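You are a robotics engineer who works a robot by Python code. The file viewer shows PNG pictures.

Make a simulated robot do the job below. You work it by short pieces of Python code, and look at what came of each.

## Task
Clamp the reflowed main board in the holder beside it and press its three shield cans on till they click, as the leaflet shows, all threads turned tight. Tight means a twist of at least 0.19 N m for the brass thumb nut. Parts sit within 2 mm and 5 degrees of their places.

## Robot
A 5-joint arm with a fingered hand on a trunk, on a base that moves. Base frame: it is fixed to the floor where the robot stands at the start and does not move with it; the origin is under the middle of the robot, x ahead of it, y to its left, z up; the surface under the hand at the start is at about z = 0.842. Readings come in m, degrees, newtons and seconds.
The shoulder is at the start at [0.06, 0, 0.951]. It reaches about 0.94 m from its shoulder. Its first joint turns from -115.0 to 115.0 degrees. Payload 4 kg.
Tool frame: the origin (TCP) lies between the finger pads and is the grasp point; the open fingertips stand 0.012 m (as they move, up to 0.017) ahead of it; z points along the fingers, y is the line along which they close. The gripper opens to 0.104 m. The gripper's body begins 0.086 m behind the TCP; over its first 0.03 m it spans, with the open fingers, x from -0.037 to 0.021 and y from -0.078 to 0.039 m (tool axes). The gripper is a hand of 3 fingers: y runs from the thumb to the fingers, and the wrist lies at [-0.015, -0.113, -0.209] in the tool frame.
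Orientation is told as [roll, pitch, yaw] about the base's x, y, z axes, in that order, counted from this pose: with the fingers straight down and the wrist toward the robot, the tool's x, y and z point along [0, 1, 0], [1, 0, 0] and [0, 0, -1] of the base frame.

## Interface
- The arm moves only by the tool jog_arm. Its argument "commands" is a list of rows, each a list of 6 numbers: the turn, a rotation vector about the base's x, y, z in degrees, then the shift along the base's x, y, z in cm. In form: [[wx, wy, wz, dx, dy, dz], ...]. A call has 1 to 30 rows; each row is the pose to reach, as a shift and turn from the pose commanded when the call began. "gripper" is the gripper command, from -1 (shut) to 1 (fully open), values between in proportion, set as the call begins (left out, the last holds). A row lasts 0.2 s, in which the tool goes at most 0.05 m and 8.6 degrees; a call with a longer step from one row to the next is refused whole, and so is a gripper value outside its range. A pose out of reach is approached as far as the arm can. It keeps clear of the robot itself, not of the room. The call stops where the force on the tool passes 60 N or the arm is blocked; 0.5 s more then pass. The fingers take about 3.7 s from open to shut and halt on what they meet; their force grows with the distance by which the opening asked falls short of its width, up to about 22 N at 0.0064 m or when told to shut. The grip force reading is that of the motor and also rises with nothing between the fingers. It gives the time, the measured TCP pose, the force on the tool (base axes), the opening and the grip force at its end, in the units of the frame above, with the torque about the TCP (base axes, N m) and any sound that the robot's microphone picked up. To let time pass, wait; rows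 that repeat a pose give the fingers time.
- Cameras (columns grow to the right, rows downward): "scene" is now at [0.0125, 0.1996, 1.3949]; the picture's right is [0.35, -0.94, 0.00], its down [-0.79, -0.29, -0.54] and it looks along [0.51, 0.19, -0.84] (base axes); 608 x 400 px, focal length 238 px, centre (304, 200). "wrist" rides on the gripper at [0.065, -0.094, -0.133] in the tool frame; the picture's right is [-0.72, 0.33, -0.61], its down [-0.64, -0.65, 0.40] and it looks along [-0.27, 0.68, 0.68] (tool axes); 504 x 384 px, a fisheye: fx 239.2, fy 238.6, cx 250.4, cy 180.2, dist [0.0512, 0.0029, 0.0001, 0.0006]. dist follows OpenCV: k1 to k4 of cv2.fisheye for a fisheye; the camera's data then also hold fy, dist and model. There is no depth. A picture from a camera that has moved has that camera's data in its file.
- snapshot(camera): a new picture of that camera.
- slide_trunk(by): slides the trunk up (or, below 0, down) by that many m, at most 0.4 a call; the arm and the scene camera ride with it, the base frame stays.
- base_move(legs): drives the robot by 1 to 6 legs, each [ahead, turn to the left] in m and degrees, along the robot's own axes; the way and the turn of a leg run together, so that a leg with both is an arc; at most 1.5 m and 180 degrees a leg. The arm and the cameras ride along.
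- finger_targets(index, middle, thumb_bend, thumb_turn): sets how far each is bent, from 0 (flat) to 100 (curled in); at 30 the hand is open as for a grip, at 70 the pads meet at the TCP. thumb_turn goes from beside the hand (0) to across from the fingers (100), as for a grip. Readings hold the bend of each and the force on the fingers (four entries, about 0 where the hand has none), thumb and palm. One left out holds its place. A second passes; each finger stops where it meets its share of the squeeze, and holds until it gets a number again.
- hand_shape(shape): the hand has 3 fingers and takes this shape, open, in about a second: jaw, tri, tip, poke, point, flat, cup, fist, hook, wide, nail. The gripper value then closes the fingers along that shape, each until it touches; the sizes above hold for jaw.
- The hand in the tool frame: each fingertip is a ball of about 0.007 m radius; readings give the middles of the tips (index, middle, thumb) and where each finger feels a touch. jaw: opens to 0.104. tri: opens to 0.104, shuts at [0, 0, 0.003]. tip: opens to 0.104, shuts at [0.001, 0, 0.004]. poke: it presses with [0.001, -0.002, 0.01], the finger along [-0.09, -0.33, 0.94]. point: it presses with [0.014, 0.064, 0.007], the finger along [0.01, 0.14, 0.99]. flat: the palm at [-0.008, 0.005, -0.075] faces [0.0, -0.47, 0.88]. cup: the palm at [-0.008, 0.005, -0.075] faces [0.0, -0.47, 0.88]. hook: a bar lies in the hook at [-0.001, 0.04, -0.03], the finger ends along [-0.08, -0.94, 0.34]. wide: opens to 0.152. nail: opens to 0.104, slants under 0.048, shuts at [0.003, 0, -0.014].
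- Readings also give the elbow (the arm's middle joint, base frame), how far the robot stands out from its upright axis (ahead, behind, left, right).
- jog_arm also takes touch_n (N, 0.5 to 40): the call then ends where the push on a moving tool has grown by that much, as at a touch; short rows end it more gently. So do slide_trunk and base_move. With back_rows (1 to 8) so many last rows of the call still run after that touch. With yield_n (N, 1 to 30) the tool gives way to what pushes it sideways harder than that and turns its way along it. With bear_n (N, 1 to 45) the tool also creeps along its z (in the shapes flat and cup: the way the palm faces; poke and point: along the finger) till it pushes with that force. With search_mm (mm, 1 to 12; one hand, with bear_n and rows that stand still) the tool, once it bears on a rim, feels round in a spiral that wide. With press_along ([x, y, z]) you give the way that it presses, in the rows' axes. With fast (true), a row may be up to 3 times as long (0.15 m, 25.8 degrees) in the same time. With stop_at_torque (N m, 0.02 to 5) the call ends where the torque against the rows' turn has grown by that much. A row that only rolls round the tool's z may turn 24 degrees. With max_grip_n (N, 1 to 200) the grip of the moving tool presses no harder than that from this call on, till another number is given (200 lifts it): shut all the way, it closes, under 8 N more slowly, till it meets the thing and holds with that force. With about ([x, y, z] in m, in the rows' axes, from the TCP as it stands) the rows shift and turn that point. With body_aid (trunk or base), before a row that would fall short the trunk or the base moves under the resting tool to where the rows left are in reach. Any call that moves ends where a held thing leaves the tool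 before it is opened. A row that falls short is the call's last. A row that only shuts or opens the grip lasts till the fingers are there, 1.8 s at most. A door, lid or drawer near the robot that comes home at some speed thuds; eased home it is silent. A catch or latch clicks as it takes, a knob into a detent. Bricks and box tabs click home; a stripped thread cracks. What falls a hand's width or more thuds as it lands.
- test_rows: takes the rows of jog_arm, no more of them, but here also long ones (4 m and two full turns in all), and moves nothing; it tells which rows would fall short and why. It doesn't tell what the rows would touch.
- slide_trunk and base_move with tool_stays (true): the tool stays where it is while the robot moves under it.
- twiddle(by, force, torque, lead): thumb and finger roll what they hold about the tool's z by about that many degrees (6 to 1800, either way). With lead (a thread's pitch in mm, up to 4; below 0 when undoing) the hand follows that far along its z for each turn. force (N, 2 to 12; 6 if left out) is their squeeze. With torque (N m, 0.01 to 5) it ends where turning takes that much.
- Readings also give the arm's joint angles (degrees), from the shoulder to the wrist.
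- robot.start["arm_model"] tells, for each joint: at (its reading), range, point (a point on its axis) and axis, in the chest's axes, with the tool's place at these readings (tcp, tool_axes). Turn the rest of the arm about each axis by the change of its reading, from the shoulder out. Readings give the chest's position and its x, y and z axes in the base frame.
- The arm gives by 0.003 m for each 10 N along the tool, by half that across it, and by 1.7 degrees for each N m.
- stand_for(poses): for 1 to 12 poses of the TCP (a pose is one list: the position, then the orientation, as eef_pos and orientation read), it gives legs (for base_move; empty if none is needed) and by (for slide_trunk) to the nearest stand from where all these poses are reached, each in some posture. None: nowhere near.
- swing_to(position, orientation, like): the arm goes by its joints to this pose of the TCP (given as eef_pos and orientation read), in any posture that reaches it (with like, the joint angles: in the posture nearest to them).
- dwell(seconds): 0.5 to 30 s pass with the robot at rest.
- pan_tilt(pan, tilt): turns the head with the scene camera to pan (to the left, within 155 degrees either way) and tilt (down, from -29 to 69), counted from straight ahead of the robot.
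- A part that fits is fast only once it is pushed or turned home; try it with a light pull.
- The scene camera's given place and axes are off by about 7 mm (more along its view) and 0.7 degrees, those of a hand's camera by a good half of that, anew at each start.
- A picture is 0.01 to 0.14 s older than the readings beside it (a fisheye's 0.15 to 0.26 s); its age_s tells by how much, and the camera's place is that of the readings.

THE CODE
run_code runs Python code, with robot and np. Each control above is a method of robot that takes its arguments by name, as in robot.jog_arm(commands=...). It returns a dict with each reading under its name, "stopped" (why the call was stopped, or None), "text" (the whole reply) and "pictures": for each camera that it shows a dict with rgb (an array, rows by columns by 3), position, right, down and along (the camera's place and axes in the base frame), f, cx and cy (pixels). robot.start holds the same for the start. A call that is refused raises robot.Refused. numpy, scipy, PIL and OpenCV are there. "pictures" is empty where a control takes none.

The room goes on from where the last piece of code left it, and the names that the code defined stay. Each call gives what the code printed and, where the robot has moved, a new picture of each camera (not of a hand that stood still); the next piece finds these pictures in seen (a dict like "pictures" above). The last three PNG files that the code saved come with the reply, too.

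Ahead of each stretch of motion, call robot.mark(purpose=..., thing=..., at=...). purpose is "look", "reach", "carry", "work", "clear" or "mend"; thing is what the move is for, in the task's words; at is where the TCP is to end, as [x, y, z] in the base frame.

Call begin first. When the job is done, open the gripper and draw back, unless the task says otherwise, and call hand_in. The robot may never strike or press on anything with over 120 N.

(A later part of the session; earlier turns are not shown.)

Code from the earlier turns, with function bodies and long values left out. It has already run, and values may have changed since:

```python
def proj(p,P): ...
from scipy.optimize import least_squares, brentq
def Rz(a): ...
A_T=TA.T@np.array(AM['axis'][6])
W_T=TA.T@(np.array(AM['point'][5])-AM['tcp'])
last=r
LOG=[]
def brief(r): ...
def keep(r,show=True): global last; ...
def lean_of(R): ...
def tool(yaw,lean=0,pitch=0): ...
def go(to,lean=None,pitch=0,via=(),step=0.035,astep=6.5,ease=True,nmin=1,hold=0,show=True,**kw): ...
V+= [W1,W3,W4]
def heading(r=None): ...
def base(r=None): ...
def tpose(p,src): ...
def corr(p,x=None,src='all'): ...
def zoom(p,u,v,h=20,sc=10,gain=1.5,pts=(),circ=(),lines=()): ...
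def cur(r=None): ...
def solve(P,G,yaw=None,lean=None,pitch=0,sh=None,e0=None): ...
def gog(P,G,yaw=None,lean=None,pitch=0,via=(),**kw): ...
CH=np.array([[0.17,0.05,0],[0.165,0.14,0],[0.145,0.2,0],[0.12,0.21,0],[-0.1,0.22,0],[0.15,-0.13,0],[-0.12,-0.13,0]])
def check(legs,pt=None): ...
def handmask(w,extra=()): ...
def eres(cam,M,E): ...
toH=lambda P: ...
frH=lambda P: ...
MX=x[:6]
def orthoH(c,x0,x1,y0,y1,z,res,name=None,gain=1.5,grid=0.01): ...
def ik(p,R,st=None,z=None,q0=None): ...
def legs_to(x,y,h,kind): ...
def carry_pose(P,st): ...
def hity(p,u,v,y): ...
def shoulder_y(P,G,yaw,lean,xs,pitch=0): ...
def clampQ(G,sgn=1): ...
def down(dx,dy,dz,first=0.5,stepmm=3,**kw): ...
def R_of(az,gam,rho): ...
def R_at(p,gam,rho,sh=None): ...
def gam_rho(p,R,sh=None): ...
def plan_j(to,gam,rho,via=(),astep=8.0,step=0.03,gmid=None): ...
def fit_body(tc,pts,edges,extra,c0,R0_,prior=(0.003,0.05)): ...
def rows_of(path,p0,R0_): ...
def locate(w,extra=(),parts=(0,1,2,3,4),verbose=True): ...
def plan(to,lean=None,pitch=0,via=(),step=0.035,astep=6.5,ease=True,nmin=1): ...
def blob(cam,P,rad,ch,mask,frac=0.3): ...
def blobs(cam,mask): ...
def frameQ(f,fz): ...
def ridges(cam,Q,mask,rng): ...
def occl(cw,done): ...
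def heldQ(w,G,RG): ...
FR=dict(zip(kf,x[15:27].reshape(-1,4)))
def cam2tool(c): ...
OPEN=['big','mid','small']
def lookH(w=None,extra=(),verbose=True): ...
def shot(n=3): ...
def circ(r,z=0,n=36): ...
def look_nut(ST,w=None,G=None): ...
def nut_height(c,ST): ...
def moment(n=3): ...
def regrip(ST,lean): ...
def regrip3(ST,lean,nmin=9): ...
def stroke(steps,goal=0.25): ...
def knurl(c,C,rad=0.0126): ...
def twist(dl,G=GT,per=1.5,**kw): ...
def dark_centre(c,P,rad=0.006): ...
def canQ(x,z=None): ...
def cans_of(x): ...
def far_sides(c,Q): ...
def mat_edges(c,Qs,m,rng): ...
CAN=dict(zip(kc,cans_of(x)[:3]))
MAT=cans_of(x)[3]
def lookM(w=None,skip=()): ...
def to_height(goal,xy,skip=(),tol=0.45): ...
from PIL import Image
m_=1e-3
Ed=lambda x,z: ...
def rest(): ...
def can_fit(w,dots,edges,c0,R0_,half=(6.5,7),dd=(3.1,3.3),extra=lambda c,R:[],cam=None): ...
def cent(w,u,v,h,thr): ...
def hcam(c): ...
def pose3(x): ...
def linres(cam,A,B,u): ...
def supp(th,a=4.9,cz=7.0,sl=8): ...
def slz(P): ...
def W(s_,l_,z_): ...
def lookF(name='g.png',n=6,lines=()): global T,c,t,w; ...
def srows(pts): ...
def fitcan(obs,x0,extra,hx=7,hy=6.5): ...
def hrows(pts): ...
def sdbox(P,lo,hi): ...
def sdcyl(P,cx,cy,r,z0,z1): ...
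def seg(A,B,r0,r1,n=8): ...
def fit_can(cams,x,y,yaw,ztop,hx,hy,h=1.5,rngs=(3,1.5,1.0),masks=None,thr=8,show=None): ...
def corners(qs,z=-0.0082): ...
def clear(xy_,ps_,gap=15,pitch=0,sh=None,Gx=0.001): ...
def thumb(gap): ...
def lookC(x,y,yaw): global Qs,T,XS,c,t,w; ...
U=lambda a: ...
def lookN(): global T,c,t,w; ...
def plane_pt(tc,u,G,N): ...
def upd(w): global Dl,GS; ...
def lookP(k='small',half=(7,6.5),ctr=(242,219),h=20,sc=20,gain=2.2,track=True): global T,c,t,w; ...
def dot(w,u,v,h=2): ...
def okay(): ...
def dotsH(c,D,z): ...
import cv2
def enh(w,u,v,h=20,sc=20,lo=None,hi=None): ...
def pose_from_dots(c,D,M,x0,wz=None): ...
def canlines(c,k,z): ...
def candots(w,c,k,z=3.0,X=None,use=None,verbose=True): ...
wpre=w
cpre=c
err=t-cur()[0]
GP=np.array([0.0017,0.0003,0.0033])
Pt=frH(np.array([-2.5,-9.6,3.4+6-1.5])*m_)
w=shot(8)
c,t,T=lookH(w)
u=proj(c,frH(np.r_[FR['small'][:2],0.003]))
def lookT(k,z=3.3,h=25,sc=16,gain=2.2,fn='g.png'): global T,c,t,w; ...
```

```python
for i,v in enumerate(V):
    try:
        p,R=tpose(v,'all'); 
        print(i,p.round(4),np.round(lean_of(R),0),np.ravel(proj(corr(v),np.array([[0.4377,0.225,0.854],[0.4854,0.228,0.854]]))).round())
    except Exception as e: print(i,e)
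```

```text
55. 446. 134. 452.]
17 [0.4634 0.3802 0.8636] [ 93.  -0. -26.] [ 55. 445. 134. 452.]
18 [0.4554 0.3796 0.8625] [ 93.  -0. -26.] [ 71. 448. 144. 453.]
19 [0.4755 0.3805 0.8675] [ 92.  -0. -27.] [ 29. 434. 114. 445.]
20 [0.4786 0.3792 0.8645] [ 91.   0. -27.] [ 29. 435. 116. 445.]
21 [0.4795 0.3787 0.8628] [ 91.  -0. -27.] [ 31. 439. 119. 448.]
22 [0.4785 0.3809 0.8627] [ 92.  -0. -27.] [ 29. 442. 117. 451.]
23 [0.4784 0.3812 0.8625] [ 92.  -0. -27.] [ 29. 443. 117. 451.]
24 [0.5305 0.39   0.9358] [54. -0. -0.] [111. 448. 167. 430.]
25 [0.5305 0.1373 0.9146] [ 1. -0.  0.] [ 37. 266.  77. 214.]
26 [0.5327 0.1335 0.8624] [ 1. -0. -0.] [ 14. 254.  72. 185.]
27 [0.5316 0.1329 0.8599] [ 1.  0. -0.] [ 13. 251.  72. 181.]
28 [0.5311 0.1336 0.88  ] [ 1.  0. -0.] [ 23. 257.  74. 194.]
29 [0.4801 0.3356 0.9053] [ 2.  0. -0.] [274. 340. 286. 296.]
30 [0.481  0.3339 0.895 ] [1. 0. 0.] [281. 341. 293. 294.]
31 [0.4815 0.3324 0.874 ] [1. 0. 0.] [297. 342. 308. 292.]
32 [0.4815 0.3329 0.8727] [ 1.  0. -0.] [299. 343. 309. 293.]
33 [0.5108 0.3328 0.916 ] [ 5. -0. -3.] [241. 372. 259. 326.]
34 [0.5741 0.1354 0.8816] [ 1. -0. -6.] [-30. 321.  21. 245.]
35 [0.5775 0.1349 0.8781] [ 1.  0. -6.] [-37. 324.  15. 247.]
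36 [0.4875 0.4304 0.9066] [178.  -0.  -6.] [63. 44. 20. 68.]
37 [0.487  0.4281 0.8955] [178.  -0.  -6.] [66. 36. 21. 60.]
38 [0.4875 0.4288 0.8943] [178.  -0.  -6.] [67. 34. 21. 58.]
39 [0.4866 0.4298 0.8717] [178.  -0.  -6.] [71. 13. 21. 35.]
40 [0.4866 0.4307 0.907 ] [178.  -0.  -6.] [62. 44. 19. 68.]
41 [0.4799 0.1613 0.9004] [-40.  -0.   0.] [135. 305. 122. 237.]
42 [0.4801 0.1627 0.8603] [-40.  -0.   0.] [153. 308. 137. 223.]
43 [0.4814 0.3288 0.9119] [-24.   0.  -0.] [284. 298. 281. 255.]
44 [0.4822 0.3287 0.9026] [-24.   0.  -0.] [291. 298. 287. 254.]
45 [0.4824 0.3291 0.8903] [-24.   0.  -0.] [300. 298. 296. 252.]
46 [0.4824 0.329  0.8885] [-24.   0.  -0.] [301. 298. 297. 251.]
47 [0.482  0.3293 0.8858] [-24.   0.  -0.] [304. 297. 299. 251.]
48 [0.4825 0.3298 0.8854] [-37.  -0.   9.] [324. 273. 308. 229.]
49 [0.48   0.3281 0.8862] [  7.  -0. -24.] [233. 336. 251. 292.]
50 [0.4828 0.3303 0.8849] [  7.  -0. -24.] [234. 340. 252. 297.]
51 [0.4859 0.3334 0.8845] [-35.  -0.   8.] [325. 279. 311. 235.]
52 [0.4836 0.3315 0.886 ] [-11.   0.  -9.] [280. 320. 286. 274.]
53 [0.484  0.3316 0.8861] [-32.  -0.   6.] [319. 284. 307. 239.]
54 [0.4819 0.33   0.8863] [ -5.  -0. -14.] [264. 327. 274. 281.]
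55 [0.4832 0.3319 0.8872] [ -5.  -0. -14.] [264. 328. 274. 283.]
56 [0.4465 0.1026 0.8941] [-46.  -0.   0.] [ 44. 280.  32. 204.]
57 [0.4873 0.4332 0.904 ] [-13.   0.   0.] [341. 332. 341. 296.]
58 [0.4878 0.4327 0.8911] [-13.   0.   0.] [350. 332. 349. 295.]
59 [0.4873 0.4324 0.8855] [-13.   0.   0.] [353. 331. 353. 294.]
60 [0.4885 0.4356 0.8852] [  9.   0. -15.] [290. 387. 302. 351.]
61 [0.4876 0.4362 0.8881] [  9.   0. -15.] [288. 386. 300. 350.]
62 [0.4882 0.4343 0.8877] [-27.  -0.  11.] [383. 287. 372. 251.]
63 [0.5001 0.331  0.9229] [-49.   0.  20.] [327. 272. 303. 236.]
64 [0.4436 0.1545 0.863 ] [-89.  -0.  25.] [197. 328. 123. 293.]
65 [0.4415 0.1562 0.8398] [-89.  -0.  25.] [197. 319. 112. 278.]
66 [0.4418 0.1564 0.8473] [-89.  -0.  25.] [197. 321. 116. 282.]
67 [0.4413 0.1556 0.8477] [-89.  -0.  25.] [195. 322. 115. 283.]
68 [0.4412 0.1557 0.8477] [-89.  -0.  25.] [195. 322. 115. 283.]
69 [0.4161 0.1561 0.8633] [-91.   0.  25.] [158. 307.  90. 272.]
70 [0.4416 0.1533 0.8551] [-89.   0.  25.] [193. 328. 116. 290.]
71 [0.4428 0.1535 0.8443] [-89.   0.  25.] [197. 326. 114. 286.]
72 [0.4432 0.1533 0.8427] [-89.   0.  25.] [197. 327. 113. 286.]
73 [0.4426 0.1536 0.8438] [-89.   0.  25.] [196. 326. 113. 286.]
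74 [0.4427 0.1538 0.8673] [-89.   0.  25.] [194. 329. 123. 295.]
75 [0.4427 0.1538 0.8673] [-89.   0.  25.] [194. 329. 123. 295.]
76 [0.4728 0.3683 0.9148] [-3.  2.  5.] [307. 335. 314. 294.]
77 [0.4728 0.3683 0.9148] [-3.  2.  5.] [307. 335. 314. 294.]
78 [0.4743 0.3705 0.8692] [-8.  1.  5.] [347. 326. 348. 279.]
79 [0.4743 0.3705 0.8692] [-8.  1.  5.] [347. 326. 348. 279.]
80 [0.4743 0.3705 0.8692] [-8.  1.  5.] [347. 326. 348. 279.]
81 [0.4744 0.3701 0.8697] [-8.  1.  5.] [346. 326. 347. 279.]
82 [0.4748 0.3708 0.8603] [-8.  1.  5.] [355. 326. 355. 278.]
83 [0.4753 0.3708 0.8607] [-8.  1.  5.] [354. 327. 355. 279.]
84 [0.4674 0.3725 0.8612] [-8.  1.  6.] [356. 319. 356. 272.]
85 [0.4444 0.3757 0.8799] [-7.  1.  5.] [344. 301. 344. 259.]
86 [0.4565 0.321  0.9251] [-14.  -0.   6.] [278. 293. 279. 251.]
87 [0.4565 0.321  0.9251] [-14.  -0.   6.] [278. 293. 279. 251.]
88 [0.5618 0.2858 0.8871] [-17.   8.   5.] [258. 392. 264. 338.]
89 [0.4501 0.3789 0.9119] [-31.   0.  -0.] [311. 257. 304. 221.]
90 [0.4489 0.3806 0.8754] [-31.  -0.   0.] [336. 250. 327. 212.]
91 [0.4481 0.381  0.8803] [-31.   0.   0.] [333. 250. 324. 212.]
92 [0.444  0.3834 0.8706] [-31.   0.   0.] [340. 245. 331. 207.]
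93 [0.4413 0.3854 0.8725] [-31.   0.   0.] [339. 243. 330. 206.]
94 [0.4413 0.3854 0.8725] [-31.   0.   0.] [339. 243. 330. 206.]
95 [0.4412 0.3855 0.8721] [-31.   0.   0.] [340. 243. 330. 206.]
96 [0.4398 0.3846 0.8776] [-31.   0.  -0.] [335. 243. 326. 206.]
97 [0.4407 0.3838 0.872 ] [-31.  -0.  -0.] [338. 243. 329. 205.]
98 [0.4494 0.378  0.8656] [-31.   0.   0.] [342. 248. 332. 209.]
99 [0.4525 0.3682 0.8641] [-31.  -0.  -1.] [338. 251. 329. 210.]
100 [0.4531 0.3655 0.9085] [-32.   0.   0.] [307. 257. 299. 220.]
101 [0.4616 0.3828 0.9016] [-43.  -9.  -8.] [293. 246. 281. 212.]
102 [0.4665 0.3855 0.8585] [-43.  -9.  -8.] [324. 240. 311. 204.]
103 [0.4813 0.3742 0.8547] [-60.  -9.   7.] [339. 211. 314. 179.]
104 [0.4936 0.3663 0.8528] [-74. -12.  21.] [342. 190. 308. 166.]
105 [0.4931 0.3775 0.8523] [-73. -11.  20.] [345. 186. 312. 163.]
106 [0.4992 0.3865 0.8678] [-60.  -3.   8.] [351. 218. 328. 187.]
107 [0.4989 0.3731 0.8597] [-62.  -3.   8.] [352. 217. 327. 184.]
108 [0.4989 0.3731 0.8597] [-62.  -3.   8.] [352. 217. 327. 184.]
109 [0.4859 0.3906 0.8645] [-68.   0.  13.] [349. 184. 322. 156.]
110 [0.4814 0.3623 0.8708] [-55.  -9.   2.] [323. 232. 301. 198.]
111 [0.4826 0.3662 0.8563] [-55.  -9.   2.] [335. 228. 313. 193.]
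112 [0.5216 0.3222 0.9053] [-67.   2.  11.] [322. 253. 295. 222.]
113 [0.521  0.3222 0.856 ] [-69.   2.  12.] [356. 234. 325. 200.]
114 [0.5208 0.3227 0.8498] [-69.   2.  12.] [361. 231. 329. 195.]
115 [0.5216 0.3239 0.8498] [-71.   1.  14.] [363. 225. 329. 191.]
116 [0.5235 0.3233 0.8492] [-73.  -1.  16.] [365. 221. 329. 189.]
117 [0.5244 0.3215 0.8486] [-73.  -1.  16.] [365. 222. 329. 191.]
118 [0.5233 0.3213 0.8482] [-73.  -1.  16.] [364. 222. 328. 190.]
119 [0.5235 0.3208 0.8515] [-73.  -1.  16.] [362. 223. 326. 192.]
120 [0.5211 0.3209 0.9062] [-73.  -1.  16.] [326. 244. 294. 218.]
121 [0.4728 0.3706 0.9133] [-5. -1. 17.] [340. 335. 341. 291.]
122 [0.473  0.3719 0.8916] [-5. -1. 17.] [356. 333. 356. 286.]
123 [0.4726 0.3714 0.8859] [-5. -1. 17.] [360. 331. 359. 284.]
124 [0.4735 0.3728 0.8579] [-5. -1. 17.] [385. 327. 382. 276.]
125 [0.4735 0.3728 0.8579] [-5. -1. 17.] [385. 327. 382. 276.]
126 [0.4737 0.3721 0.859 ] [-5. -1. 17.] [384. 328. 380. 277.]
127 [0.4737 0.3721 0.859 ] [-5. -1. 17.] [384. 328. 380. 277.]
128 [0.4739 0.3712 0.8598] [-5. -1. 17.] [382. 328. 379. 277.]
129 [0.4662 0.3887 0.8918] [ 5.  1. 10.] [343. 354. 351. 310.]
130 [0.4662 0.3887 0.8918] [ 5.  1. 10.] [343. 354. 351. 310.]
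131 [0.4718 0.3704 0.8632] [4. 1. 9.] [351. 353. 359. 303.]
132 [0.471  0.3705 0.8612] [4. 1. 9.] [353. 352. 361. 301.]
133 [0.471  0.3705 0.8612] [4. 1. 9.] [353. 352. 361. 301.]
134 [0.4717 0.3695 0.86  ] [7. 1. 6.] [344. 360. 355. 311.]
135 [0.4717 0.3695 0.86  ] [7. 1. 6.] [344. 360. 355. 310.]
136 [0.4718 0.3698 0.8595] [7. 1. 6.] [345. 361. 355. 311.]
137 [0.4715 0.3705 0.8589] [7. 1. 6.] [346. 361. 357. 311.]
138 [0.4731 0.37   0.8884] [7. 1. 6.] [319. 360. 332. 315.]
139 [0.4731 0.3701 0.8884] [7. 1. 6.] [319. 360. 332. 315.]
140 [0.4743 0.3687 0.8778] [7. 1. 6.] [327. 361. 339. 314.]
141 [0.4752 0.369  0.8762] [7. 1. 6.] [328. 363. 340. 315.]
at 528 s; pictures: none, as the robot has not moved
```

```python
DOT={'small':(3.49,3.24),'mid':(4.855,6.38),'big':(10.51,4.98)}
def dotsW(k,X):
    a,b=DOT[k]; return X[:3]+(np.array([[b,a,0],[b,-a,0],[-b,a,0],[-b,-a,0]])*m_)@Rz(np.degrees(X[3])).T
idx=[25,27,29,31,32,41,42,44,46,47,58,59,63,64,65,67,68,72,73,75,77,80,87,94,95,108,114,117,118,125,127,130,133,135,139]
BA=[]
for i in idx:
    v=V[i]; m=handmask(v); d=np.zeros(6); Qs=[canQ(CAN[k]) for k in('big','mid')]+[canQ(MAT)]
    try:
        for rng in(4,2,1.5):
            Ee=mat_edges(corr(v,MX+d),Qs,m,rng)
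            so=least_squares(lambda d:np.r_[eres(corr(v,MX+d),Qs,Ee)*0.5,d/np.array([.0015]*3+[.002]*3)*0.3],d,loss='soft_l1',f_scale=0.3,x_scale=1e-3); d=so.x
    except Exception as e:
        print(i,'fail'); continue
    cc=corr(v,MX+d); obs=[]
    for k in('big','mid'):
        for j,u in enumerate(proj(cc,dotsW(k,CAN[k]))):
            if 4<u[0]<499 and 4<u[1]<379 and not m[int(u[1]),int(u[0])]:
                G=np.asarray(v['rgb'],float).mean(2); ui,vi=int(round(u[0])),int(round(u[1]))
                if np.median(G[vi-2:vi+3,ui-2:ui+3])>110: obs.append((k,j,dot(v,*u),u))
    print(i,'n edges',[(e[0],len(e[1])) for e in Ee],'dots',len(obs),'d',(d*1e3).round(1), 'dotres',np.round([np.linalg.norm(o[2]-o[3]) for o in obs],1))
    BA.append((i,d,Ee,obs))
```

```text
25 n edges [(0, 62), (1, 46), (2, 59)] dots 8 d [-0.5 -0.7 -0.1 -0.6  0.5 -0.9] dotres [0.2 0.7 0.7 0.8 0.3 0.5 0.4 0.5]
27 n edges [(0, 62), (1, 30), (2, 42)] dots 7 d [-0.3 -0.6  0.1  0.1 -0.8  0.7] dotres [0.2 0.5 0.8 1.  0.6 0.7 0.7]
29 n edges [(0, 7), (1, 46), (2, 21)] dots 4 d [ 1.3 -0.2  2.4 -0.6  2.9  0.1] dotres [0.5 0.4 0.6 0.2]
31 n edges [(0, 27), (1, 46), (2, 15)] dots 6 d [  7.9  -0.9   0.3   5.2 -25.7  27.1] dotres [0.9 0.6 0.4 0.2 0.7 0.3]
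32 n edges [(0, 29), (1, 46), (2, 14)] dots 6 d [  8.9  -1.    0.    5.6 -25.4  29.9] dotres [0.6 0.5 0.4 0.1 0.8 0.4]
41 n edges [(0, 62), (1, 46), (2, 77)] dots 8 d [ 0.3  0.3 -0.2  0.2 -0.6 -0.6] dotres [0.4 0.4 0.5 0.6 0.5 0.3 0.5 0.2]
42 n edges [(0, 62), (1, 46), (2, 75)] dots 8 d [ 0.2  0.  -0.4  0.7 -0.6 -0.3] dotres [0.3 0.5 0.8 0.6 0.8 0.6 0.6 0.2]
44 n edges [(1, 5), (2, 35)] dots 0 d [-5.7  0.3 -0.1 -0.5 -1.1  0.7] dotres []
46 n edges [(1, 18), (2, 31)] dots 1 d [-0.5 -0.9  0.1 -0.   1.3 -0.8] dotres [0.4]
47 n edges [(1, 18), (2, 32)] dots 1 d [  7.3  -0.    1.6  -0.8 -22.   17.1] dotres [0.1]
58 n edges [(0, 62), (1, 46), (2, 35)] dots 8 d [  7.5  -0.9  -0.    1.  -17.1  14. ] dotres [1.7 0.6 0.4 1.8 0.4 0.2 2.5 0.5]
59 n edges [(0, 62), (1, 46), (2, 34)] dots 8 d [  6.2  -0.8   0.4   1.1 -14.6  11.9] dotres [2.5 0.4 1.4 2.4 1.  1.6 0.5 1.7]
63 n edges [(1, 18), (2, 15)] dots 2 d [-0.7 -0.7  0.6  0.2 -0.2  0.2] dotres [1.6 0.4]
64 n edges [(0, 62), (1, 46), (2, 60)] dots 7 d [ 0.  -0.  -0.1  0.9 -0.   1.5] dotres [0.5 0.3 0.6 0.5 0.5 0.3 0.4]
65 n edges [(0, 62), (1, 36), (2, 55)] dots 8 d [ 0.8 -0.3  0.1  1.9 -0.1  1.6] dotres [0.5 0.3 0.8 0.7 0.6 0.4 0.6 0.4]
67 n edges [(0, 62), (1, 38), (2, 57)] dots 7 d [ 0.1  0.3  0.2  1.5 -0.6  1.3] dotres [0.3 0.3 0.9 0.5 0.8 0.7 0.3]
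68 n edges [(0, 62), (1, 38), (2, 57)] dots 8 d [ 0.2 -0.4 -0.3  1.4 -0.6  1.3] dotres [0.5 0.2 0.6 0.7 0.6 0.5 0.4 0.1]
72 n edges [(0, 62), (1, 42), (2, 56)] dots 6 d [ 1.1 -0.5 -0.4  1.4  0.6  0.9] dotres [0.4 0.3 0.7 0.8 0.5 0.4]
73 n edges [(0, 62), (1, 41), (2, 56)] dots 8 d [ 0.5 -0.1  0.6  0.9  0.1  0.8] dotres [0.3 0.2 0.7 0.8 0.6 0.2 0.4 0.5]
75 n edges [(0, 62), (1, 46), (2, 60)] dots 8 d [-0.   1.4  2.4  1.5  0.5  1.2] dotres [0.5 0.3 0.6 0.6 0.4 0.2 0.5 0.3]
77 n edges [(0, 33), (1, 46), (2, 19)] dots 6 d [-0.2 -0.6  1.6  0.1  2.6 -0.8] dotres [0.2 1.4 0.4 0.3 0.2 0.4]
80 n edges [(0, 55), (1, 46), (2, 8)] dots 8 d [  8.5  -1.6  -2.2   8.1 -12.6  17.5] dotres [0.5 0.5 0.9 0.3 0.6 0.2 1.  0.6]
87 n edges [(2, 14)] dots 0 d [ 0.2 -0.  -0.1  0.1  0.4  0.2] dotres []
94 n edges [(2, 1)] dots 0 d [-0.7  2.4  0.4 -0.8 -0.4  0.1] dotres []
95 n edges [(2, 1)] dots 0 d [-0.6  1.9  0.4 -0.8 -0.4  0.1] dotres []
108 n edges [(2, 13)] dots 0 d [ 0.  -0.3 -0.1  0.4  0.  -0.3] dotres []
114 n edges [(2, 29)] dots 0 d [-3.2  1.4 -1.1 -1.8 -1.7 -0.8] dotres []
117 n edges [(2, 29)] dots 0 d [-2.   1.3  0.7 -0.5 -1.  -0.3] dotres []
118 n edges [(2, 29)] dots 0 d [-2.8  0.8  0.6 -0.6 -1.  -0.1] dotres []
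125 n edges [(0, 9), (1, 46)] dots 4 d [ 0.8 -0.4  1.7  0.7  0.   0.3] dotres [0.2 0.3 0.6 0.3]
127 n edges [(0, 11), (1, 46)] dots 4 d [ 0.1 -0.6  1.5  1.1  0.1  1. ] dotres [0.3 0.2 0.8 0.4]
130 n edges [(0, 62), (1, 46), (2, 3)] dots 8 d [ 0.3 -0.1  2.   0.3  0.7 -0.1] dotres [0.4 0.4 0.8 2.  0.6 0.2 0.6 0.6]
133 n edges [(0, 62), (1, 46), (2, 8)] dots 8 d [  4.4   0.3  -0.    9.2 -13.8  14. ] dotres [0.4 0.3 0.5 0.5 0.2 0.3 0.5 0.6]
135 n edges [(0, 62), (1, 46), (2, 10)] dots 8 d [  5.8   0.2  -1.   11.6 -18.   17. ] dotres [0.3 0.8 0.3 0.6 0.5 0.2 0.8 0.6]
139 n edges [(0, 62), (1, 46), (2, 14)] dots 8 d [-0.3  0.   1.8 -0.4  3.7 -0.6] dotres [0.5 0.1 0.1 0.1 0.4 0.1 0.6 0.4]
at 528 s; pictures: none, as the robot has not moved
```

```python
def getdots(v,cc,ks=('big','mid'),X=None):
    X=X or CAN; m=handmask(v); G=np.asarray(v['rgb'],float).mean(2); obs=[]
    Gs=cv2.GaussianBlur(G,(0,0),0.6)-cv2.medianBlur(G.astype(np.float32),5)
    from scipy.ndimage import map_coordinates
    for k in ks:
        U_=proj(cc,dotsW(k,X[k])); ok=[j for j,u in enumerate(U_) if 6<u[0]<497 and 6<u[1]<377 and not m[int(u[1]),int(u[0])]]
        if len(ok)<4: continue
        best=min(((np.clip(map_coordinates(Gs,(U_+[a,b]).T[::-1],order=1),-12,0).sum(),a,b) for a in np.arange(-2,2.1,.25) for b in np.arange(-2,2.1,.25)))
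        for j in ok: obs.append((k,j,dot(v,*(U_[j]+best[1:]))))
    return obs
OB=[]
for i in [25,41,42,64,65,67,68,72,73]:
    OB.append((i,corr(V[i]),getdots(V[i],corr(V[i])),0.0007))
for i in [77,80,125,127,130,133,135,139]:
    OPEN_=OPEN[:]; cc,_,_=lookH(V[i],verbose=False); OB.append((i,cc,getdots(V[i],cc),0.0003))
def shiftcam(cc,d):
    q=dict(cc); q['position']=list(np.array(cc['position'])+d); return q
def resBA(z):
    X={'big':z[0:4],'mid':z[4:8]}; o=[]
    for n,(i,cc,obs,sg) in enumerate(OB):
        d=z[8+3*n:11+3*n]; q=shiftcam(cc,d); o.append(d/sg*0.25)
        for k,j,u in obs: o.append(np.ravel(proj(q,dotsW(k,X[k])[j]))-u)
    return np.concatenate(o)
z0=np.r_[CAN['big'][:4],CAN['mid'][:4],np.zeros(3*len(OB))]
so=least_squares(resBA,z0,loss='cauchy',f_scale=0.3,x_scale=1e-3); z=so.x
np.set_printoptions(precision=5); print(z[:4],z[4:8],np.degrees(z[[3,7]]),np.median(np.abs(so.fun))); np.set_printoptions(precision=4)
for n,o in enumerate(OB): print(o[0],len(o[2]),(z[8+3*n:11+3*n]*1e3).round(2))
```

```text
[0.4865  0.22511 0.85371 0.02138] [0.43751 0.22209 0.85372 0.02078] [1.22492 1.19076] 0.08687125634568815
25 8 [ 0.03 -3.72  0.36]
41 8 [-0.3  -2.71  0.32]
42 8 [-0.01 -2.43 -0.29]
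64 8 [ 0.08 -3.22 -0.05]
65 4 [-0.63 -3.73 -0.27]
67 8 [-0.21 -3.13 -0.69]
68 8 [ 0.06 -3.33 -0.04]
72 8 [-0.82 -3.82  0.16]
73 8 [-0.38 -3.9  -0.84]
77 4 [ 0.41  0.19 -0.15]
80 8 [ 0.11  0.23 -0.05]
125 4 [ 0.05 -0.03  0.09]
127 4 [-0.03 -0.03  0.07]
130 8 [-0.06  0.04 -0.03]
133 8 [-0.04  0.11 -0.12]
135 8 [-0.04 -0.03  0.12]
139 8 [ 0.11 -0.02  0.25]
at 528 s; pictures: none, as the robot has not moved
```

```python
CAN['big']=np.array([0.4868,0.2286,0.8540,0.0210,0.00996,0.02102]); CAN['mid']=np.array([0.4378,0.2256,0.8540,0.0208,0.01276,0.00971])
# refit the mat outline at its real height from the pictures taken over the mat
Em=[]
for n,(i,cc,obs,sg) in enumerate(OB[:9]):
    q=shiftcam(cc,z[8+3*n:11+3*n]+[0.0003,0.0035,0.0003]); Em.append((q,mat_edges(cc,[canQ(MAT)],handmask(V[i]),2)))
so=least_squares(lambda x:np.concatenate([eres(q,[canQ(x)],E) for q,E in Em]),MAT,loss='cauchy',f_scale=0.4,x_scale=1e-3); print(so.x,np.median(np.abs(so.fun))); MAT2=so.x
print(CH,W_T,A_T)
GN=np.array([0.0012,0.0,-0.00885])
for k,ln in(('mid',22),('mid',25),('big',26),('big',29)):
  for xs in(0.01,0.03,0.05,0.07):
    print(k,ln,xs,shoulder_y(CAN[k][:3],GN,-88.8,ln,xs).round(3),shoulder_y(frH(np.r_[FR[k][:2],0.004]),GN,1.32,ln,xs).round(3))
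for h in(-120,-110,-100,-90,-80,-70,-60,-45,-30,0):
    C=CH@Rz(h).T; print(h,'max base x at y=.9, .15',[round(float((0.375-0.023*(C[:,1]+y-0.2)-C[:,0]).min()),3) for y in(.9,.15)])
```

```text
[0.5019 0.1759 0.8442 0.0195 0.0968 0.0968] 0.105154099310106
[[ 0.17   0.05   0.   ]
 [ 0.165  0.14   0.   ]
 [ 0.145  0.2    0.   ]
 [ 0.12   0.21   0.   ]
 [-0.1    0.22   0.   ]
 [ 0.15  -0.13   0.   ]
 [-0.12  -0.13   0.   ]] [-0.0151 -0.1135 -0.2093] [-0.      0.6018  0.7987]
mid 22 0.01 0.977 0.116
mid 22 0.03 0.939 0.127
mid 22 0.05 0.901 0.137
mid 22 0.07 0.863 0.148
mid 25 0.01 0.891 0.085
mid 25 0.03 0.857 0.097
mid 25 0.05 0.823 0.109
mid 25 0.07 0.789 0.12
big 26 0.01 0.949 0.059
big 26 0.03 0.917 0.071
big 26 0.05 0.884 0.084
big 26 0.07 0.851 0.096
big 29 0.01 0.879 0.027
big 29 0.03 0.849 0.04
big 29 0.05 0.819 0.054
big 29 0.07 0.79 0.067
-120 max base x at y=.9, .15 [0.119, 0.136]
-110 max base x at y=.9, .15 [0.118, 0.135]
-100 max base x at y=.9, .15 [0.123, 0.141]
-90 max base x at y=.9, .15 [0.137, 0.154]
-80 max base x at y=.9, .15 [0.133, 0.15]
-70 max base x at y=.9, .15 [0.121, 0.139]
-60 max base x at y=.9, .15 [0.114, 0.131]
-45 max base x at y=.9, .15 [0.114, 0.131]
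-30 max base x at y=.9, .15 [0.131, 0.148]
0 max base x at y=.9, .15 [0.188, 0.205]
at 528 s; pictures: none, as the robot has not moved
```

```python
MAT=MAT2.copy()
print([(j['range']) for j in robot.start['arm_model']['joints']] if 'joints' in robot.start['arm_model'] else robot.start['arm_model'])
def stand(P,yaw,lean,x,h,G=None):
    G=GN if G is None else G
    xs=x+0.06*np.cos(np.radians(h)); return (x,shoulder_y(P,G,yaw,lean,xs)-0.06*np.sin(np.radians(h)),h)
Pm=frH(np.r_[FR['mid'][:2],0.0045])
for ln in (23,25):
    sp=stand(CAN['mid'][:3],-88.8,ln,0.06,-100); sq=stand(Pm,1.32,ln,0.01,-73); print(sp,sq)
    R=tool(-88.8,ln,0); print(ik(CAN['mid'][:3]-R@GN,R,sp),ik(CAN['mid'][:3]-R@GN+[0,0,.05],R,sp))
    R=tool(1.32,ln,0); print(ik(Pm-R@GN,R,sq),ik(Pm-R@GN+[0,0,.05],R,sq))
    L=legs_to(*sp,'line_arc'); print(L); check(L)
```

```text
{'at': [35.23, 0.37, 0.0, 105.56, 0.0, 37.08, -0.7], 'range': [[-112.0, 112.0], [-18.0, 155.0], [0.0, 0.0], [2.0, 147.0], [0.0, 0.0], [-115.0, 115.0], [-172.0, 172.0]], 'point': [[0.06, 0.0, -0.0999], [0.06, 0.0, 0.0001], [0.0605, -0.0004, 0.1019], [0.0923, -0.0229, 0.3392], [0.1898, -0.0917, 0.344], [0.3792, -0.2255, 0.2778], [0.4137, -0.2498, 0.2219]], 'axis': [[0.0, 0.0, -1.0], [0.5769, 0.8168, 0.0], [0.0, 0.0, 0.0], [0.5769, 0.8168, 0.0], [0.0, 0.0, 0.0], [0.5769, 0.8168, 0.0], [0.4915, -0.3471, -0.7987]], 'slides': [False, False, False, False, False, False, False], 'tcp': [0.4803, -0.2789, 0.0684], 'tool_axes': [[0.5688, 0.8224, -0.0073], [0.8224, -0.5689, -0.0001], [-0.0043, -0.006, -1.0]]}
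(0.06, np.float64(0.9325464480111604), -100) (0.01, np.float64(0.17265724768703883), -73)
(array([-38.6,  45.1,  66.1,  26.2,  35.2]), np.float64(0.0)) (array([-38.6,  42.9,  61.7,  32.7,  35.2]), np.float64(0.0))
(array([-101.7,    5. ,  125.2,    7.2,   35.2]), np.float64(0.0)) (array([-101.7,    0.5,  121.1,   15.7,   35.2]), np.float64(0.0))
[[0.004033798834234997, 0.0], [-0.6617926607619465, -13.250385518011086]]
end [   0.06      0.9325 -100.    ] hand end [0.5232 0.9175 0.8762] hand x 0.474 0.523 y 0.365 0.918 chest clear 0.063 leg clear 0.055 wall 0.357
(0.06, np.float64(0.8825050263168587), -100) (0.01, np.float64(0.15263926855715104), -73)
(array([-40.5,  36.9,  81. ,  18.5,  37.8]), np.float64(0.0)) (array([-40.5,  33.9,  77.4,  25. ,  37.8]), np.float64(0.0))
(array([-103.6,    6.4,  124.1,    5.9,   37.8]), np.float64(0.0)) (array([-103.6,    1.9,  120.2,   14.3,   37.8]), np.float64(0.0))
[[0.02956652446440088, 0.0], [-0.6371453533766399, -13.250385518011086]]
end [   0.06      0.8825 -100.    ] hand end [0.5232 0.8675 0.8762] hand x 0.475 0.523 y 0.339 0.867 chest clear 0.064 leg clear 0.047 wall 0.332
at 528 s; pictures: none, as the robot has not moved
```

```python
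robot.mark(purpose='clear',thing='small shield can',at=[0.475,0.369,0.92])
p,R=cur()
go([p[0],p[1],0.922],lean=8,pitch=0.5,nmin=4,hold=2)
keep(robot.hand_shape(shape='nail'))
w=shot(8); c,t,T=lookH(w)
for zz in(2.4,3.3): candots(w,c,'small',zz)
u=proj(c,frH(np.r_[FR['small'][:2],0.003]))
Image.fromarray(zoom(w,*np.ravel(u).round().astype(int),25,16,1.4,lines=[canlines(c,'small',2.4)])).save('g.png')
candots(wpre,cpre,'small',3.3)
```

```text
time_s 529.0 | stopped None | eef_pos [0.4737, 0.3678, 0.9175] | orientation [7.8, 0.8, 5.4] | force [0.7, -0.1, -0.1] | moment [0.03, -0.03, -0.02] | finger_gap 0.0 | grasp_force 0.1 | bend [71.0, 93.0, 100.0, 100.0] | finger forces [0.0, 0.0, 0.1, 0.0, 0.0, 0.0] | fingertips [[0.0017, 0.0005, 0.0037], [-0.0095, -0.0034, -0.0471], [0.0052, -0.0032, -0.0409]] | joint angles [-102.6, -2.2, 0.0, 119.2, 0.0, 26.1, 13.0] | robot x, y, heading [0.0197, 0.2795, -86.9] | chest position [0.0214, 0.2777, 0.9121]
   EXTRA {'mean force': [0.14, 0.08, 0.59], "joints allow a turn about the tool's z of": [0.0, 0.0]}
time_s 529.9 | stopped None | eef_pos [0.4737, 0.3678, 0.9172] | orientation [7.8, 0.9, 5.5] | force [0.0, -0.3, -0.4] | moment [0.0, 0.0, 0.01] | finger_gap 0.0946 | grasp_force 0.0 | bend [32.0, 93.0, 34.0, 98.0] | finger forces [0.0, 0.0, 0.0, 0.1, 0.0, 0.0] | fingertips [[0.0, 0.0558, 0.0025], [-0.0095, -0.0034, -0.0471], [0.0007, -0.0558, 0.0026]] | joint angles [-102.6, -2.2, 0.0, 119.2, 0.0, 26.1, 13.0] | robot x, y, heading [0.0197, 0.2794, -86.9] | chest position [0.0214, 0.2777, 0.9121]
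   locate n 239 ['sNL', 'sNR'] med 0.048 tcp shift [-0.35  0.61  0.1 ]
small z 2.4 pose [-2.29 -9.47 -1.13] off [ 0.31 -0.  ] res [-0.17 -0.4  -0.06  0.12  0.02 -0.22  0.22  0.5 ]
small z 3.3 pose [-2.71 -9.32 -1.13] off [-0.11  0.14] res [-0.18 -0.43 -0.04  0.11 -0.   -0.22  0.23  0.53]
small z 3.3 pose [-2.22 -9.7  -0.25] off [ 0.39 -0.23] res [-0.11 -0.29  0.12  0.21 -0.16  0.03  0.16  0.04]
at 530 s; pictures: scene, wrist, g.png
```

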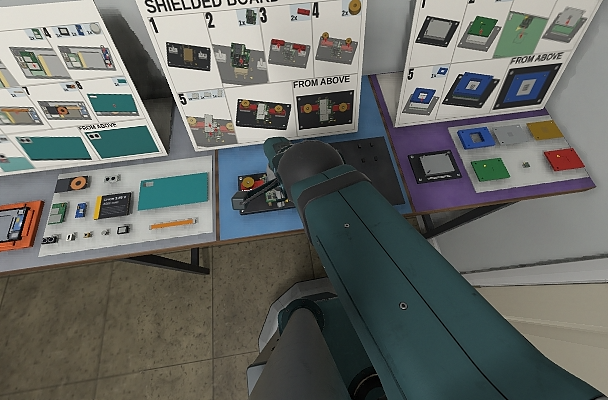

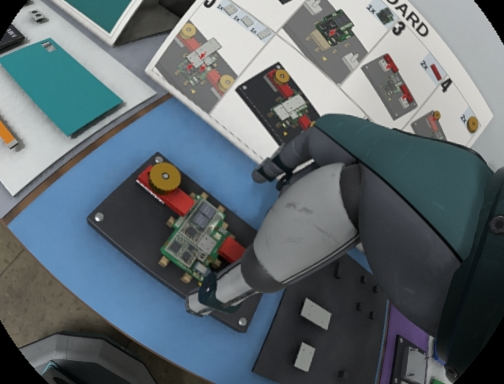

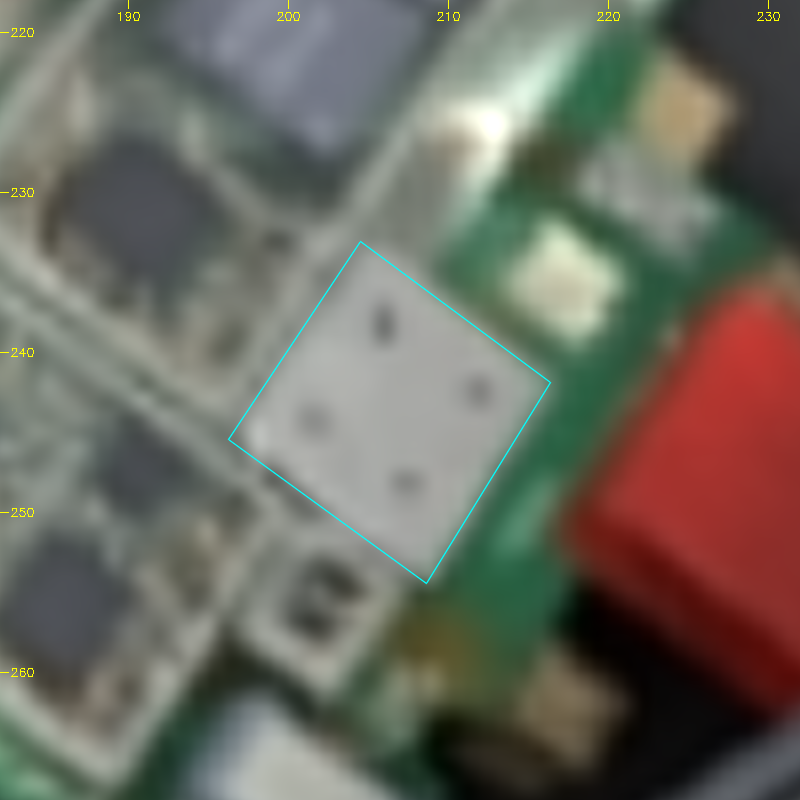

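```python
LN=23
sp=stand(CAN['mid'][:3],-88.8,LN,0.06,-100)
R=tool(-88.8,LN,0); tp=CAN['mid'][:3]-R@GN; print(tp)
robot.mark(purpose='reach',thing='middle shield can',at=[float(x) for x in tp])
L=[[-0.658,-13.2]]; check(L)
keep(robot.base_move(legs=L)); print(okay(),base(),heading(),sp)
print(solve(CAN['mid'][:3],GN,yaw=-88.8,pitch=0))
```

```text
[0.4402 0.2256 0.8454]
end [  0.0597   0.9331 -99.9439] hand end [0.5215 0.9183 0.9175] hand x 0.473 0.521 y 0.415 0.918 chest clear 0.063 leg clear 0.055 wall 0.416
time_s 533.8 | stopped None | eef_pos [0.522, 0.9166, 0.9175] | orientation [7.8, 0.9, -7.8] | force [0.9, -0.4, 0.0] | moment [-0.02, 0.01, 0.0] | finger_gap 0.0984 | grasp_force 0.1 | bend [30.0, 93.0, 34.0, 97.0] | finger forces [0.0, 0.0, 0.0, 0.0, 0.0, 0.0] | fingertips [[-0.0005, 0.0576, 0.002], [-0.0095, -0.0034, -0.0471], [-0.0002, -0.0591, 0.0017]] | joint angles [-102.5, -2.2, 0.0, 119.2, 0.0, 26.1, 13.0] | robot x, y, heading [0.063, 0.9333, -100.2] | chest position [0.0605, 0.9333, 0.9132]
True [0.0605 0.9333] -100.09062698344036 (0.06, np.float64(0.9325464480111604), -100)
(array([0.4402, 0.2256, 0.8454]), -88.8, 23.019222174196862)
at 534 s; pictures: scene, wrist
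```

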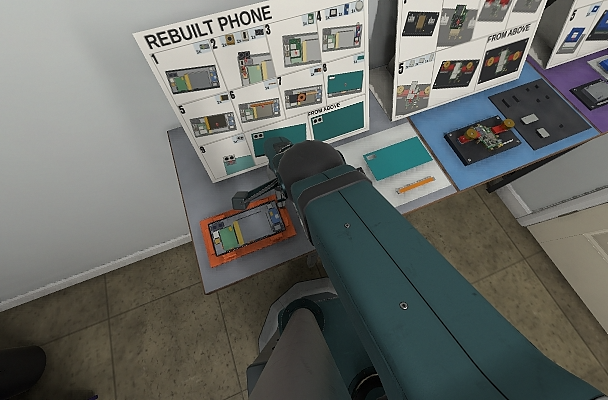

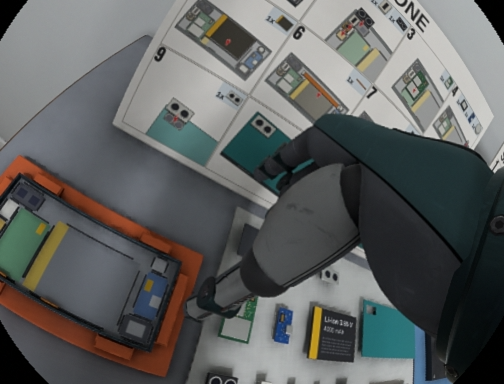

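```python
P=CAN['mid'][:3]+[0,0,0.012]
tt,_,l=solve(P,GN,yaw=-88.8,pitch=0)
via=[[0.46,0.55,0.925],[tt[0],tt[1]+0.0,0.945],[tt[0],tt[1],0.915]]
rows=plan(tt,l,0,via,step=0.046,astep=7); print(len(rows))
p0=cur()[0]; print(np.array([p0+np.array(r[3:])/100 for r in rows]).round(3)[::2])
print(robot.test_rows(commands=[[float(x) for x in r] for r in rows])['text'])
```

```text
29
[[0.518 0.889 0.919]
 [0.507 0.821 0.921]
 [0.495 0.739 0.923]
 [0.483 0.649 0.925]
 [0.472 0.559 0.927]
 [0.462 0.473 0.928]
 [0.455 0.397 0.927]
 [0.449 0.336 0.924]
 [0.445 0.29  0.919]
 [0.443 0.259 0.911]
 [0.441 0.24  0.901]
 [0.44  0.23  0.89 ]
 [0.44  0.227 0.878]
 [0.44  0.226 0.867]
 [0.44  0.226 0.857]]
every row is in reach
fingertips at the last pose, as now bent (base frame): [[0.442, 0.168, 0.855], [0.413, 0.23, 0.896], [0.44, 0.285, 0.855]]
at 534 s; pictures: scene, wrist
```

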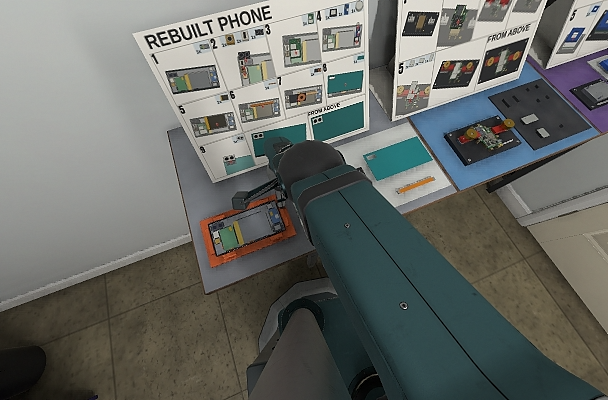

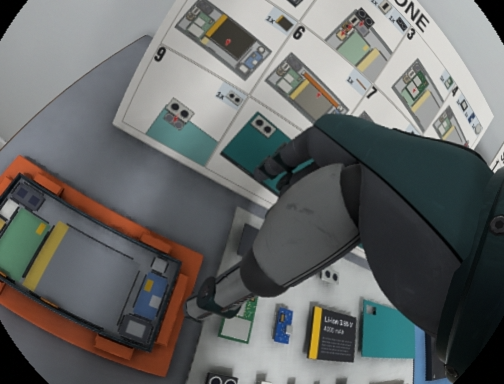

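```python
keep(robot.jog_arm(commands=[[float(x) for x in r] for r in rows+[rows[-1]]],gripper=-0.52))
rest(); print(okay())
def lookD(k,n=8,fn='g.png',h=30,sc=14,gain=1.6):
    global w,c,t,T
    w=shot(n); c,t,T=lookM(w)
    print('TCP vision',t,'reading',tpose(w,'all')[0],np.round(lean_of(T),2))
    print('can in tool frame',(T.T@(CAN[k][:3]-t)*1e3).round(2),'to go (world mm)',((CAN[k][:3]-t-T@GN)*1e3).round(2))
    u=proj(c,CAN[k][:3])
    Image.fromarray(zoom(w,*np.ravel(u).round().astype(int),h,sc,gain,lines=[proj(c,canQ(CAN[k]))])).save(fn)
lookD('mid')
```

```text
time_s 540.9 | stopped None | eef_pos [0.4393, 0.2258, 0.8564] | orientation [23.0, -0.2, -88.7] | force [0.1, 1.1, 0.5] | moment [0.01, 0.02, 0.04] | finger_gap 0.0256 | grasp_force 0.1 | bend [71.0, 93.0, 50.0, 100.0] | finger forces [0.0, 0.0, 0.0, 0.0, 0.0, 0.0] | fingertips [[0.0018, 0.0197, -0.0135], [-0.0095, -0.0034, -0.0471], [0.0021, -0.0213, -0.0156]] | joint angles [-38.7, 44.4, 0.0, 65.5, 0.0, 27.2, 35.1] | robot x, y, heading [0.063, 0.9332, -100.2] | chest position [0.0606, 0.9335, 0.9132]
   EXTRA {"joints allow a turn about the tool's z of": [0.0, 0.0]}
True
   locate n 137 med 0.152 tcp shift [ 0.42  1.06 -0.96]
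TCP vision [0.4406 0.2275 0.8561] reading [0.4401 0.2264 0.857 ] [-88.93  -0.4   23.22]
can in tool frame [-3.4   1.81  0.82] to go (world mm) [ -0.38  -1.9  -10.69]
at 541 s; pictures: scene, wrist, g.png
```

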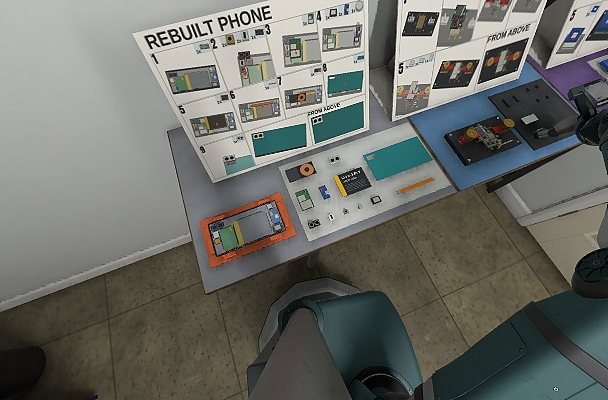

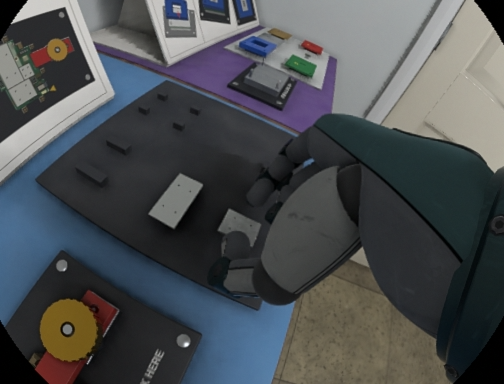

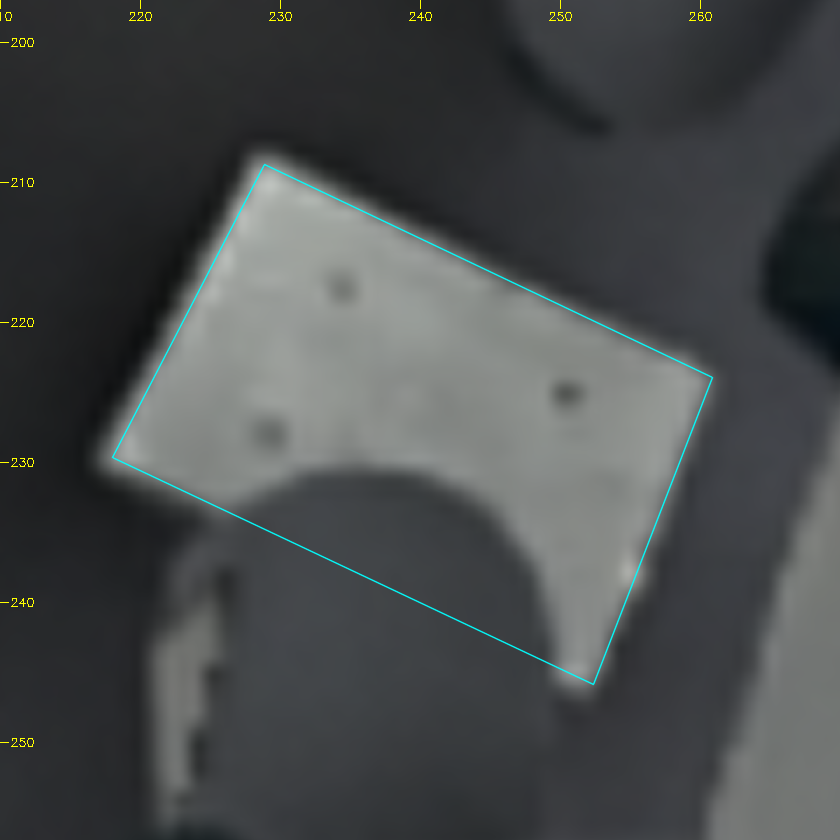

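```python
def locD(w,ks,verbose=True):
    c0=lookM(w)[0] if verbose else None
    m=handmask(w); d=np.zeros(6); Qs=[canQ(MAT)]; G=np.asarray(w['rgb'],float).mean(2); obs=[]
    for k in ks:
        for Q in dotsW(k,CAN[k]):
            u=np.ravel(proj(c0,Q)); ui,vi=int(round(u[0])),int(round(u[1]))
            if 5<ui<498 and 5<vi<378 and np.percentile(G[vi-3:vi+4,ui-3:ui+4],10)>70: obs.append((Q,dot(w,*u)))
    Ee=mat_edges(c0,Qs,m,1.5)
    def res(d):
        q=corr(w,MX+d); return np.r_[eres(q,Qs,Ee)*0.5,np.ravel([np.ravel(proj(q,Q))-u for Q,u in obs])*1.5,d/np.array([.0015]*3+[.002]*3)*0.3]
    so=least_squares(res,d,loss='cauchy',f_scale=0.3,x_scale=1e-3); q=corr(w,MX+so.x); t,T=cam2tool(q)
    print('   dots',len(obs),'vision',t,'reading',tpose(w,'all')[0],np.round(lean_of(T),2)); return q,t,T
for i in(65,67,68,72,73): locD(V[i],('big','mid'))
c,t,T=locD(w,('big','mid')); print('to go',((CAN['mid'][:3]-t-T@GN)*1e3).round(2))
```

```text
locate n 159 med 0.175 tcp shift [-0.04 -0.49 -0.32]
   dots 8 vision [0.4412 0.1559 0.8398] reading [0.4415 0.1562 0.8398] [-88.98  -0.22  24.99]
   locate n 161 med 0.17 tcp shift [ 0.42  0.14 -0.82]
   dots 8 vision [0.4414 0.156  0.8471] reading [0.4413 0.1556 0.8477] [-88.99  -0.25  25.03]
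   locate n 162 med 0.154 tcp shift [ 0.58 -0.03 -0.01]
   dots 8 vision [0.4416 0.1559 0.8479] reading [0.4412 0.1557 0.8477] [-88.98  -0.24  25.  ]
   locate n 166 med 0.197 tcp shift [-0.35 -0.43  0.22]
   dots 8 vision [0.4426 0.153  0.8432] reading [0.4432 0.1533 0.8427] [-88.99   0.15  24.81]
   locate n 166 med 0.187 tcp shift [ 0.13 -0.5  -0.88]
   dots 8 vision [0.4425 0.1532 0.8432] reading [0.4426 0.1536 0.8438] [-89.     0.1   24.84]
   locate n 137 med 0.152 tcp shift [ 0.42  1.06 -0.96]
   dots 7 vision [0.4404 0.2279 0.8566] reading [0.4401 0.2264 0.857 ] [-88.87  -0.43  23.07]
to go [ -0.27  -2.35 -11.25]
at 541 s; pictures: none, as the robot has not moved
```

```python
err=t-cur()[0]
P=CAN['mid'][:3]-err
gog(P,GN,yaw=-88.8,pitch=0,via=[P+[0,0,0.006]],nmin=3,hold=3)
lookD('mid'); c,t,T=locD(w,('big','mid')); print('to go',((CAN['mid'][:3]-t-T@GN)*1e3).round(2))
```

```text
time_s 542.7 | stopped None | eef_pos [0.4392, 0.2246, 0.8458] | orientation [22.7, 0.1, -88.8] | force [0.2, 0.1, 0.7] | moment [0.01, -0.02, 0.01] | finger_gap 0.0256 | grasp_force 0.0 | bend [71.0, 93.0, 50.0, 100.0] | finger forces [0.1, 0.0, 0.1, 0.0, 0.1, 0.1] | fingertips [[0.0018, 0.0197, -0.0135], [-0.0095, -0.0034, -0.0471], [0.0021, -0.0213, -0.0156]] | joint angles [-38.6, 45.6, 0.0, 65.0, 0.0, 27.0, 35.1] | robot x, y, heading [0.063, 0.9332, -100.2] | chest position [0.0606, 0.9334, 0.9132]
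   EXTRA {'mean force': [0.0, -0.06, -0.28], "joints allow a turn about the tool's z of": [0.0, 0.0]}
   G at [0.4377 0.2242 0.8548] yaw,pitch,lean [-88.84   0.19  22.78]
   locate n 137 med 0.175 tcp shift [ 0.55  0.97 -0.87]
TCP vision [0.4406 0.2253 0.8453] reading [0.44   0.2243 0.8461] [-89.03  -0.04  22.99]
can in tool frame [ 0.84 -0.35 -9.13] to go (world mm) [-0.45  0.34  0.12]
   locate n 137 med 0.175 tcp shift [ 0.55  0.97 -0.87]
   dots 8 vision [0.4404 0.2256 0.8458] reading [0.44   0.2243 0.8461] [-88.95  -0.05  22.86]
to go [-0.29  0.   -0.42]
at 543 s; pictures: scene, wrist, g.png
```

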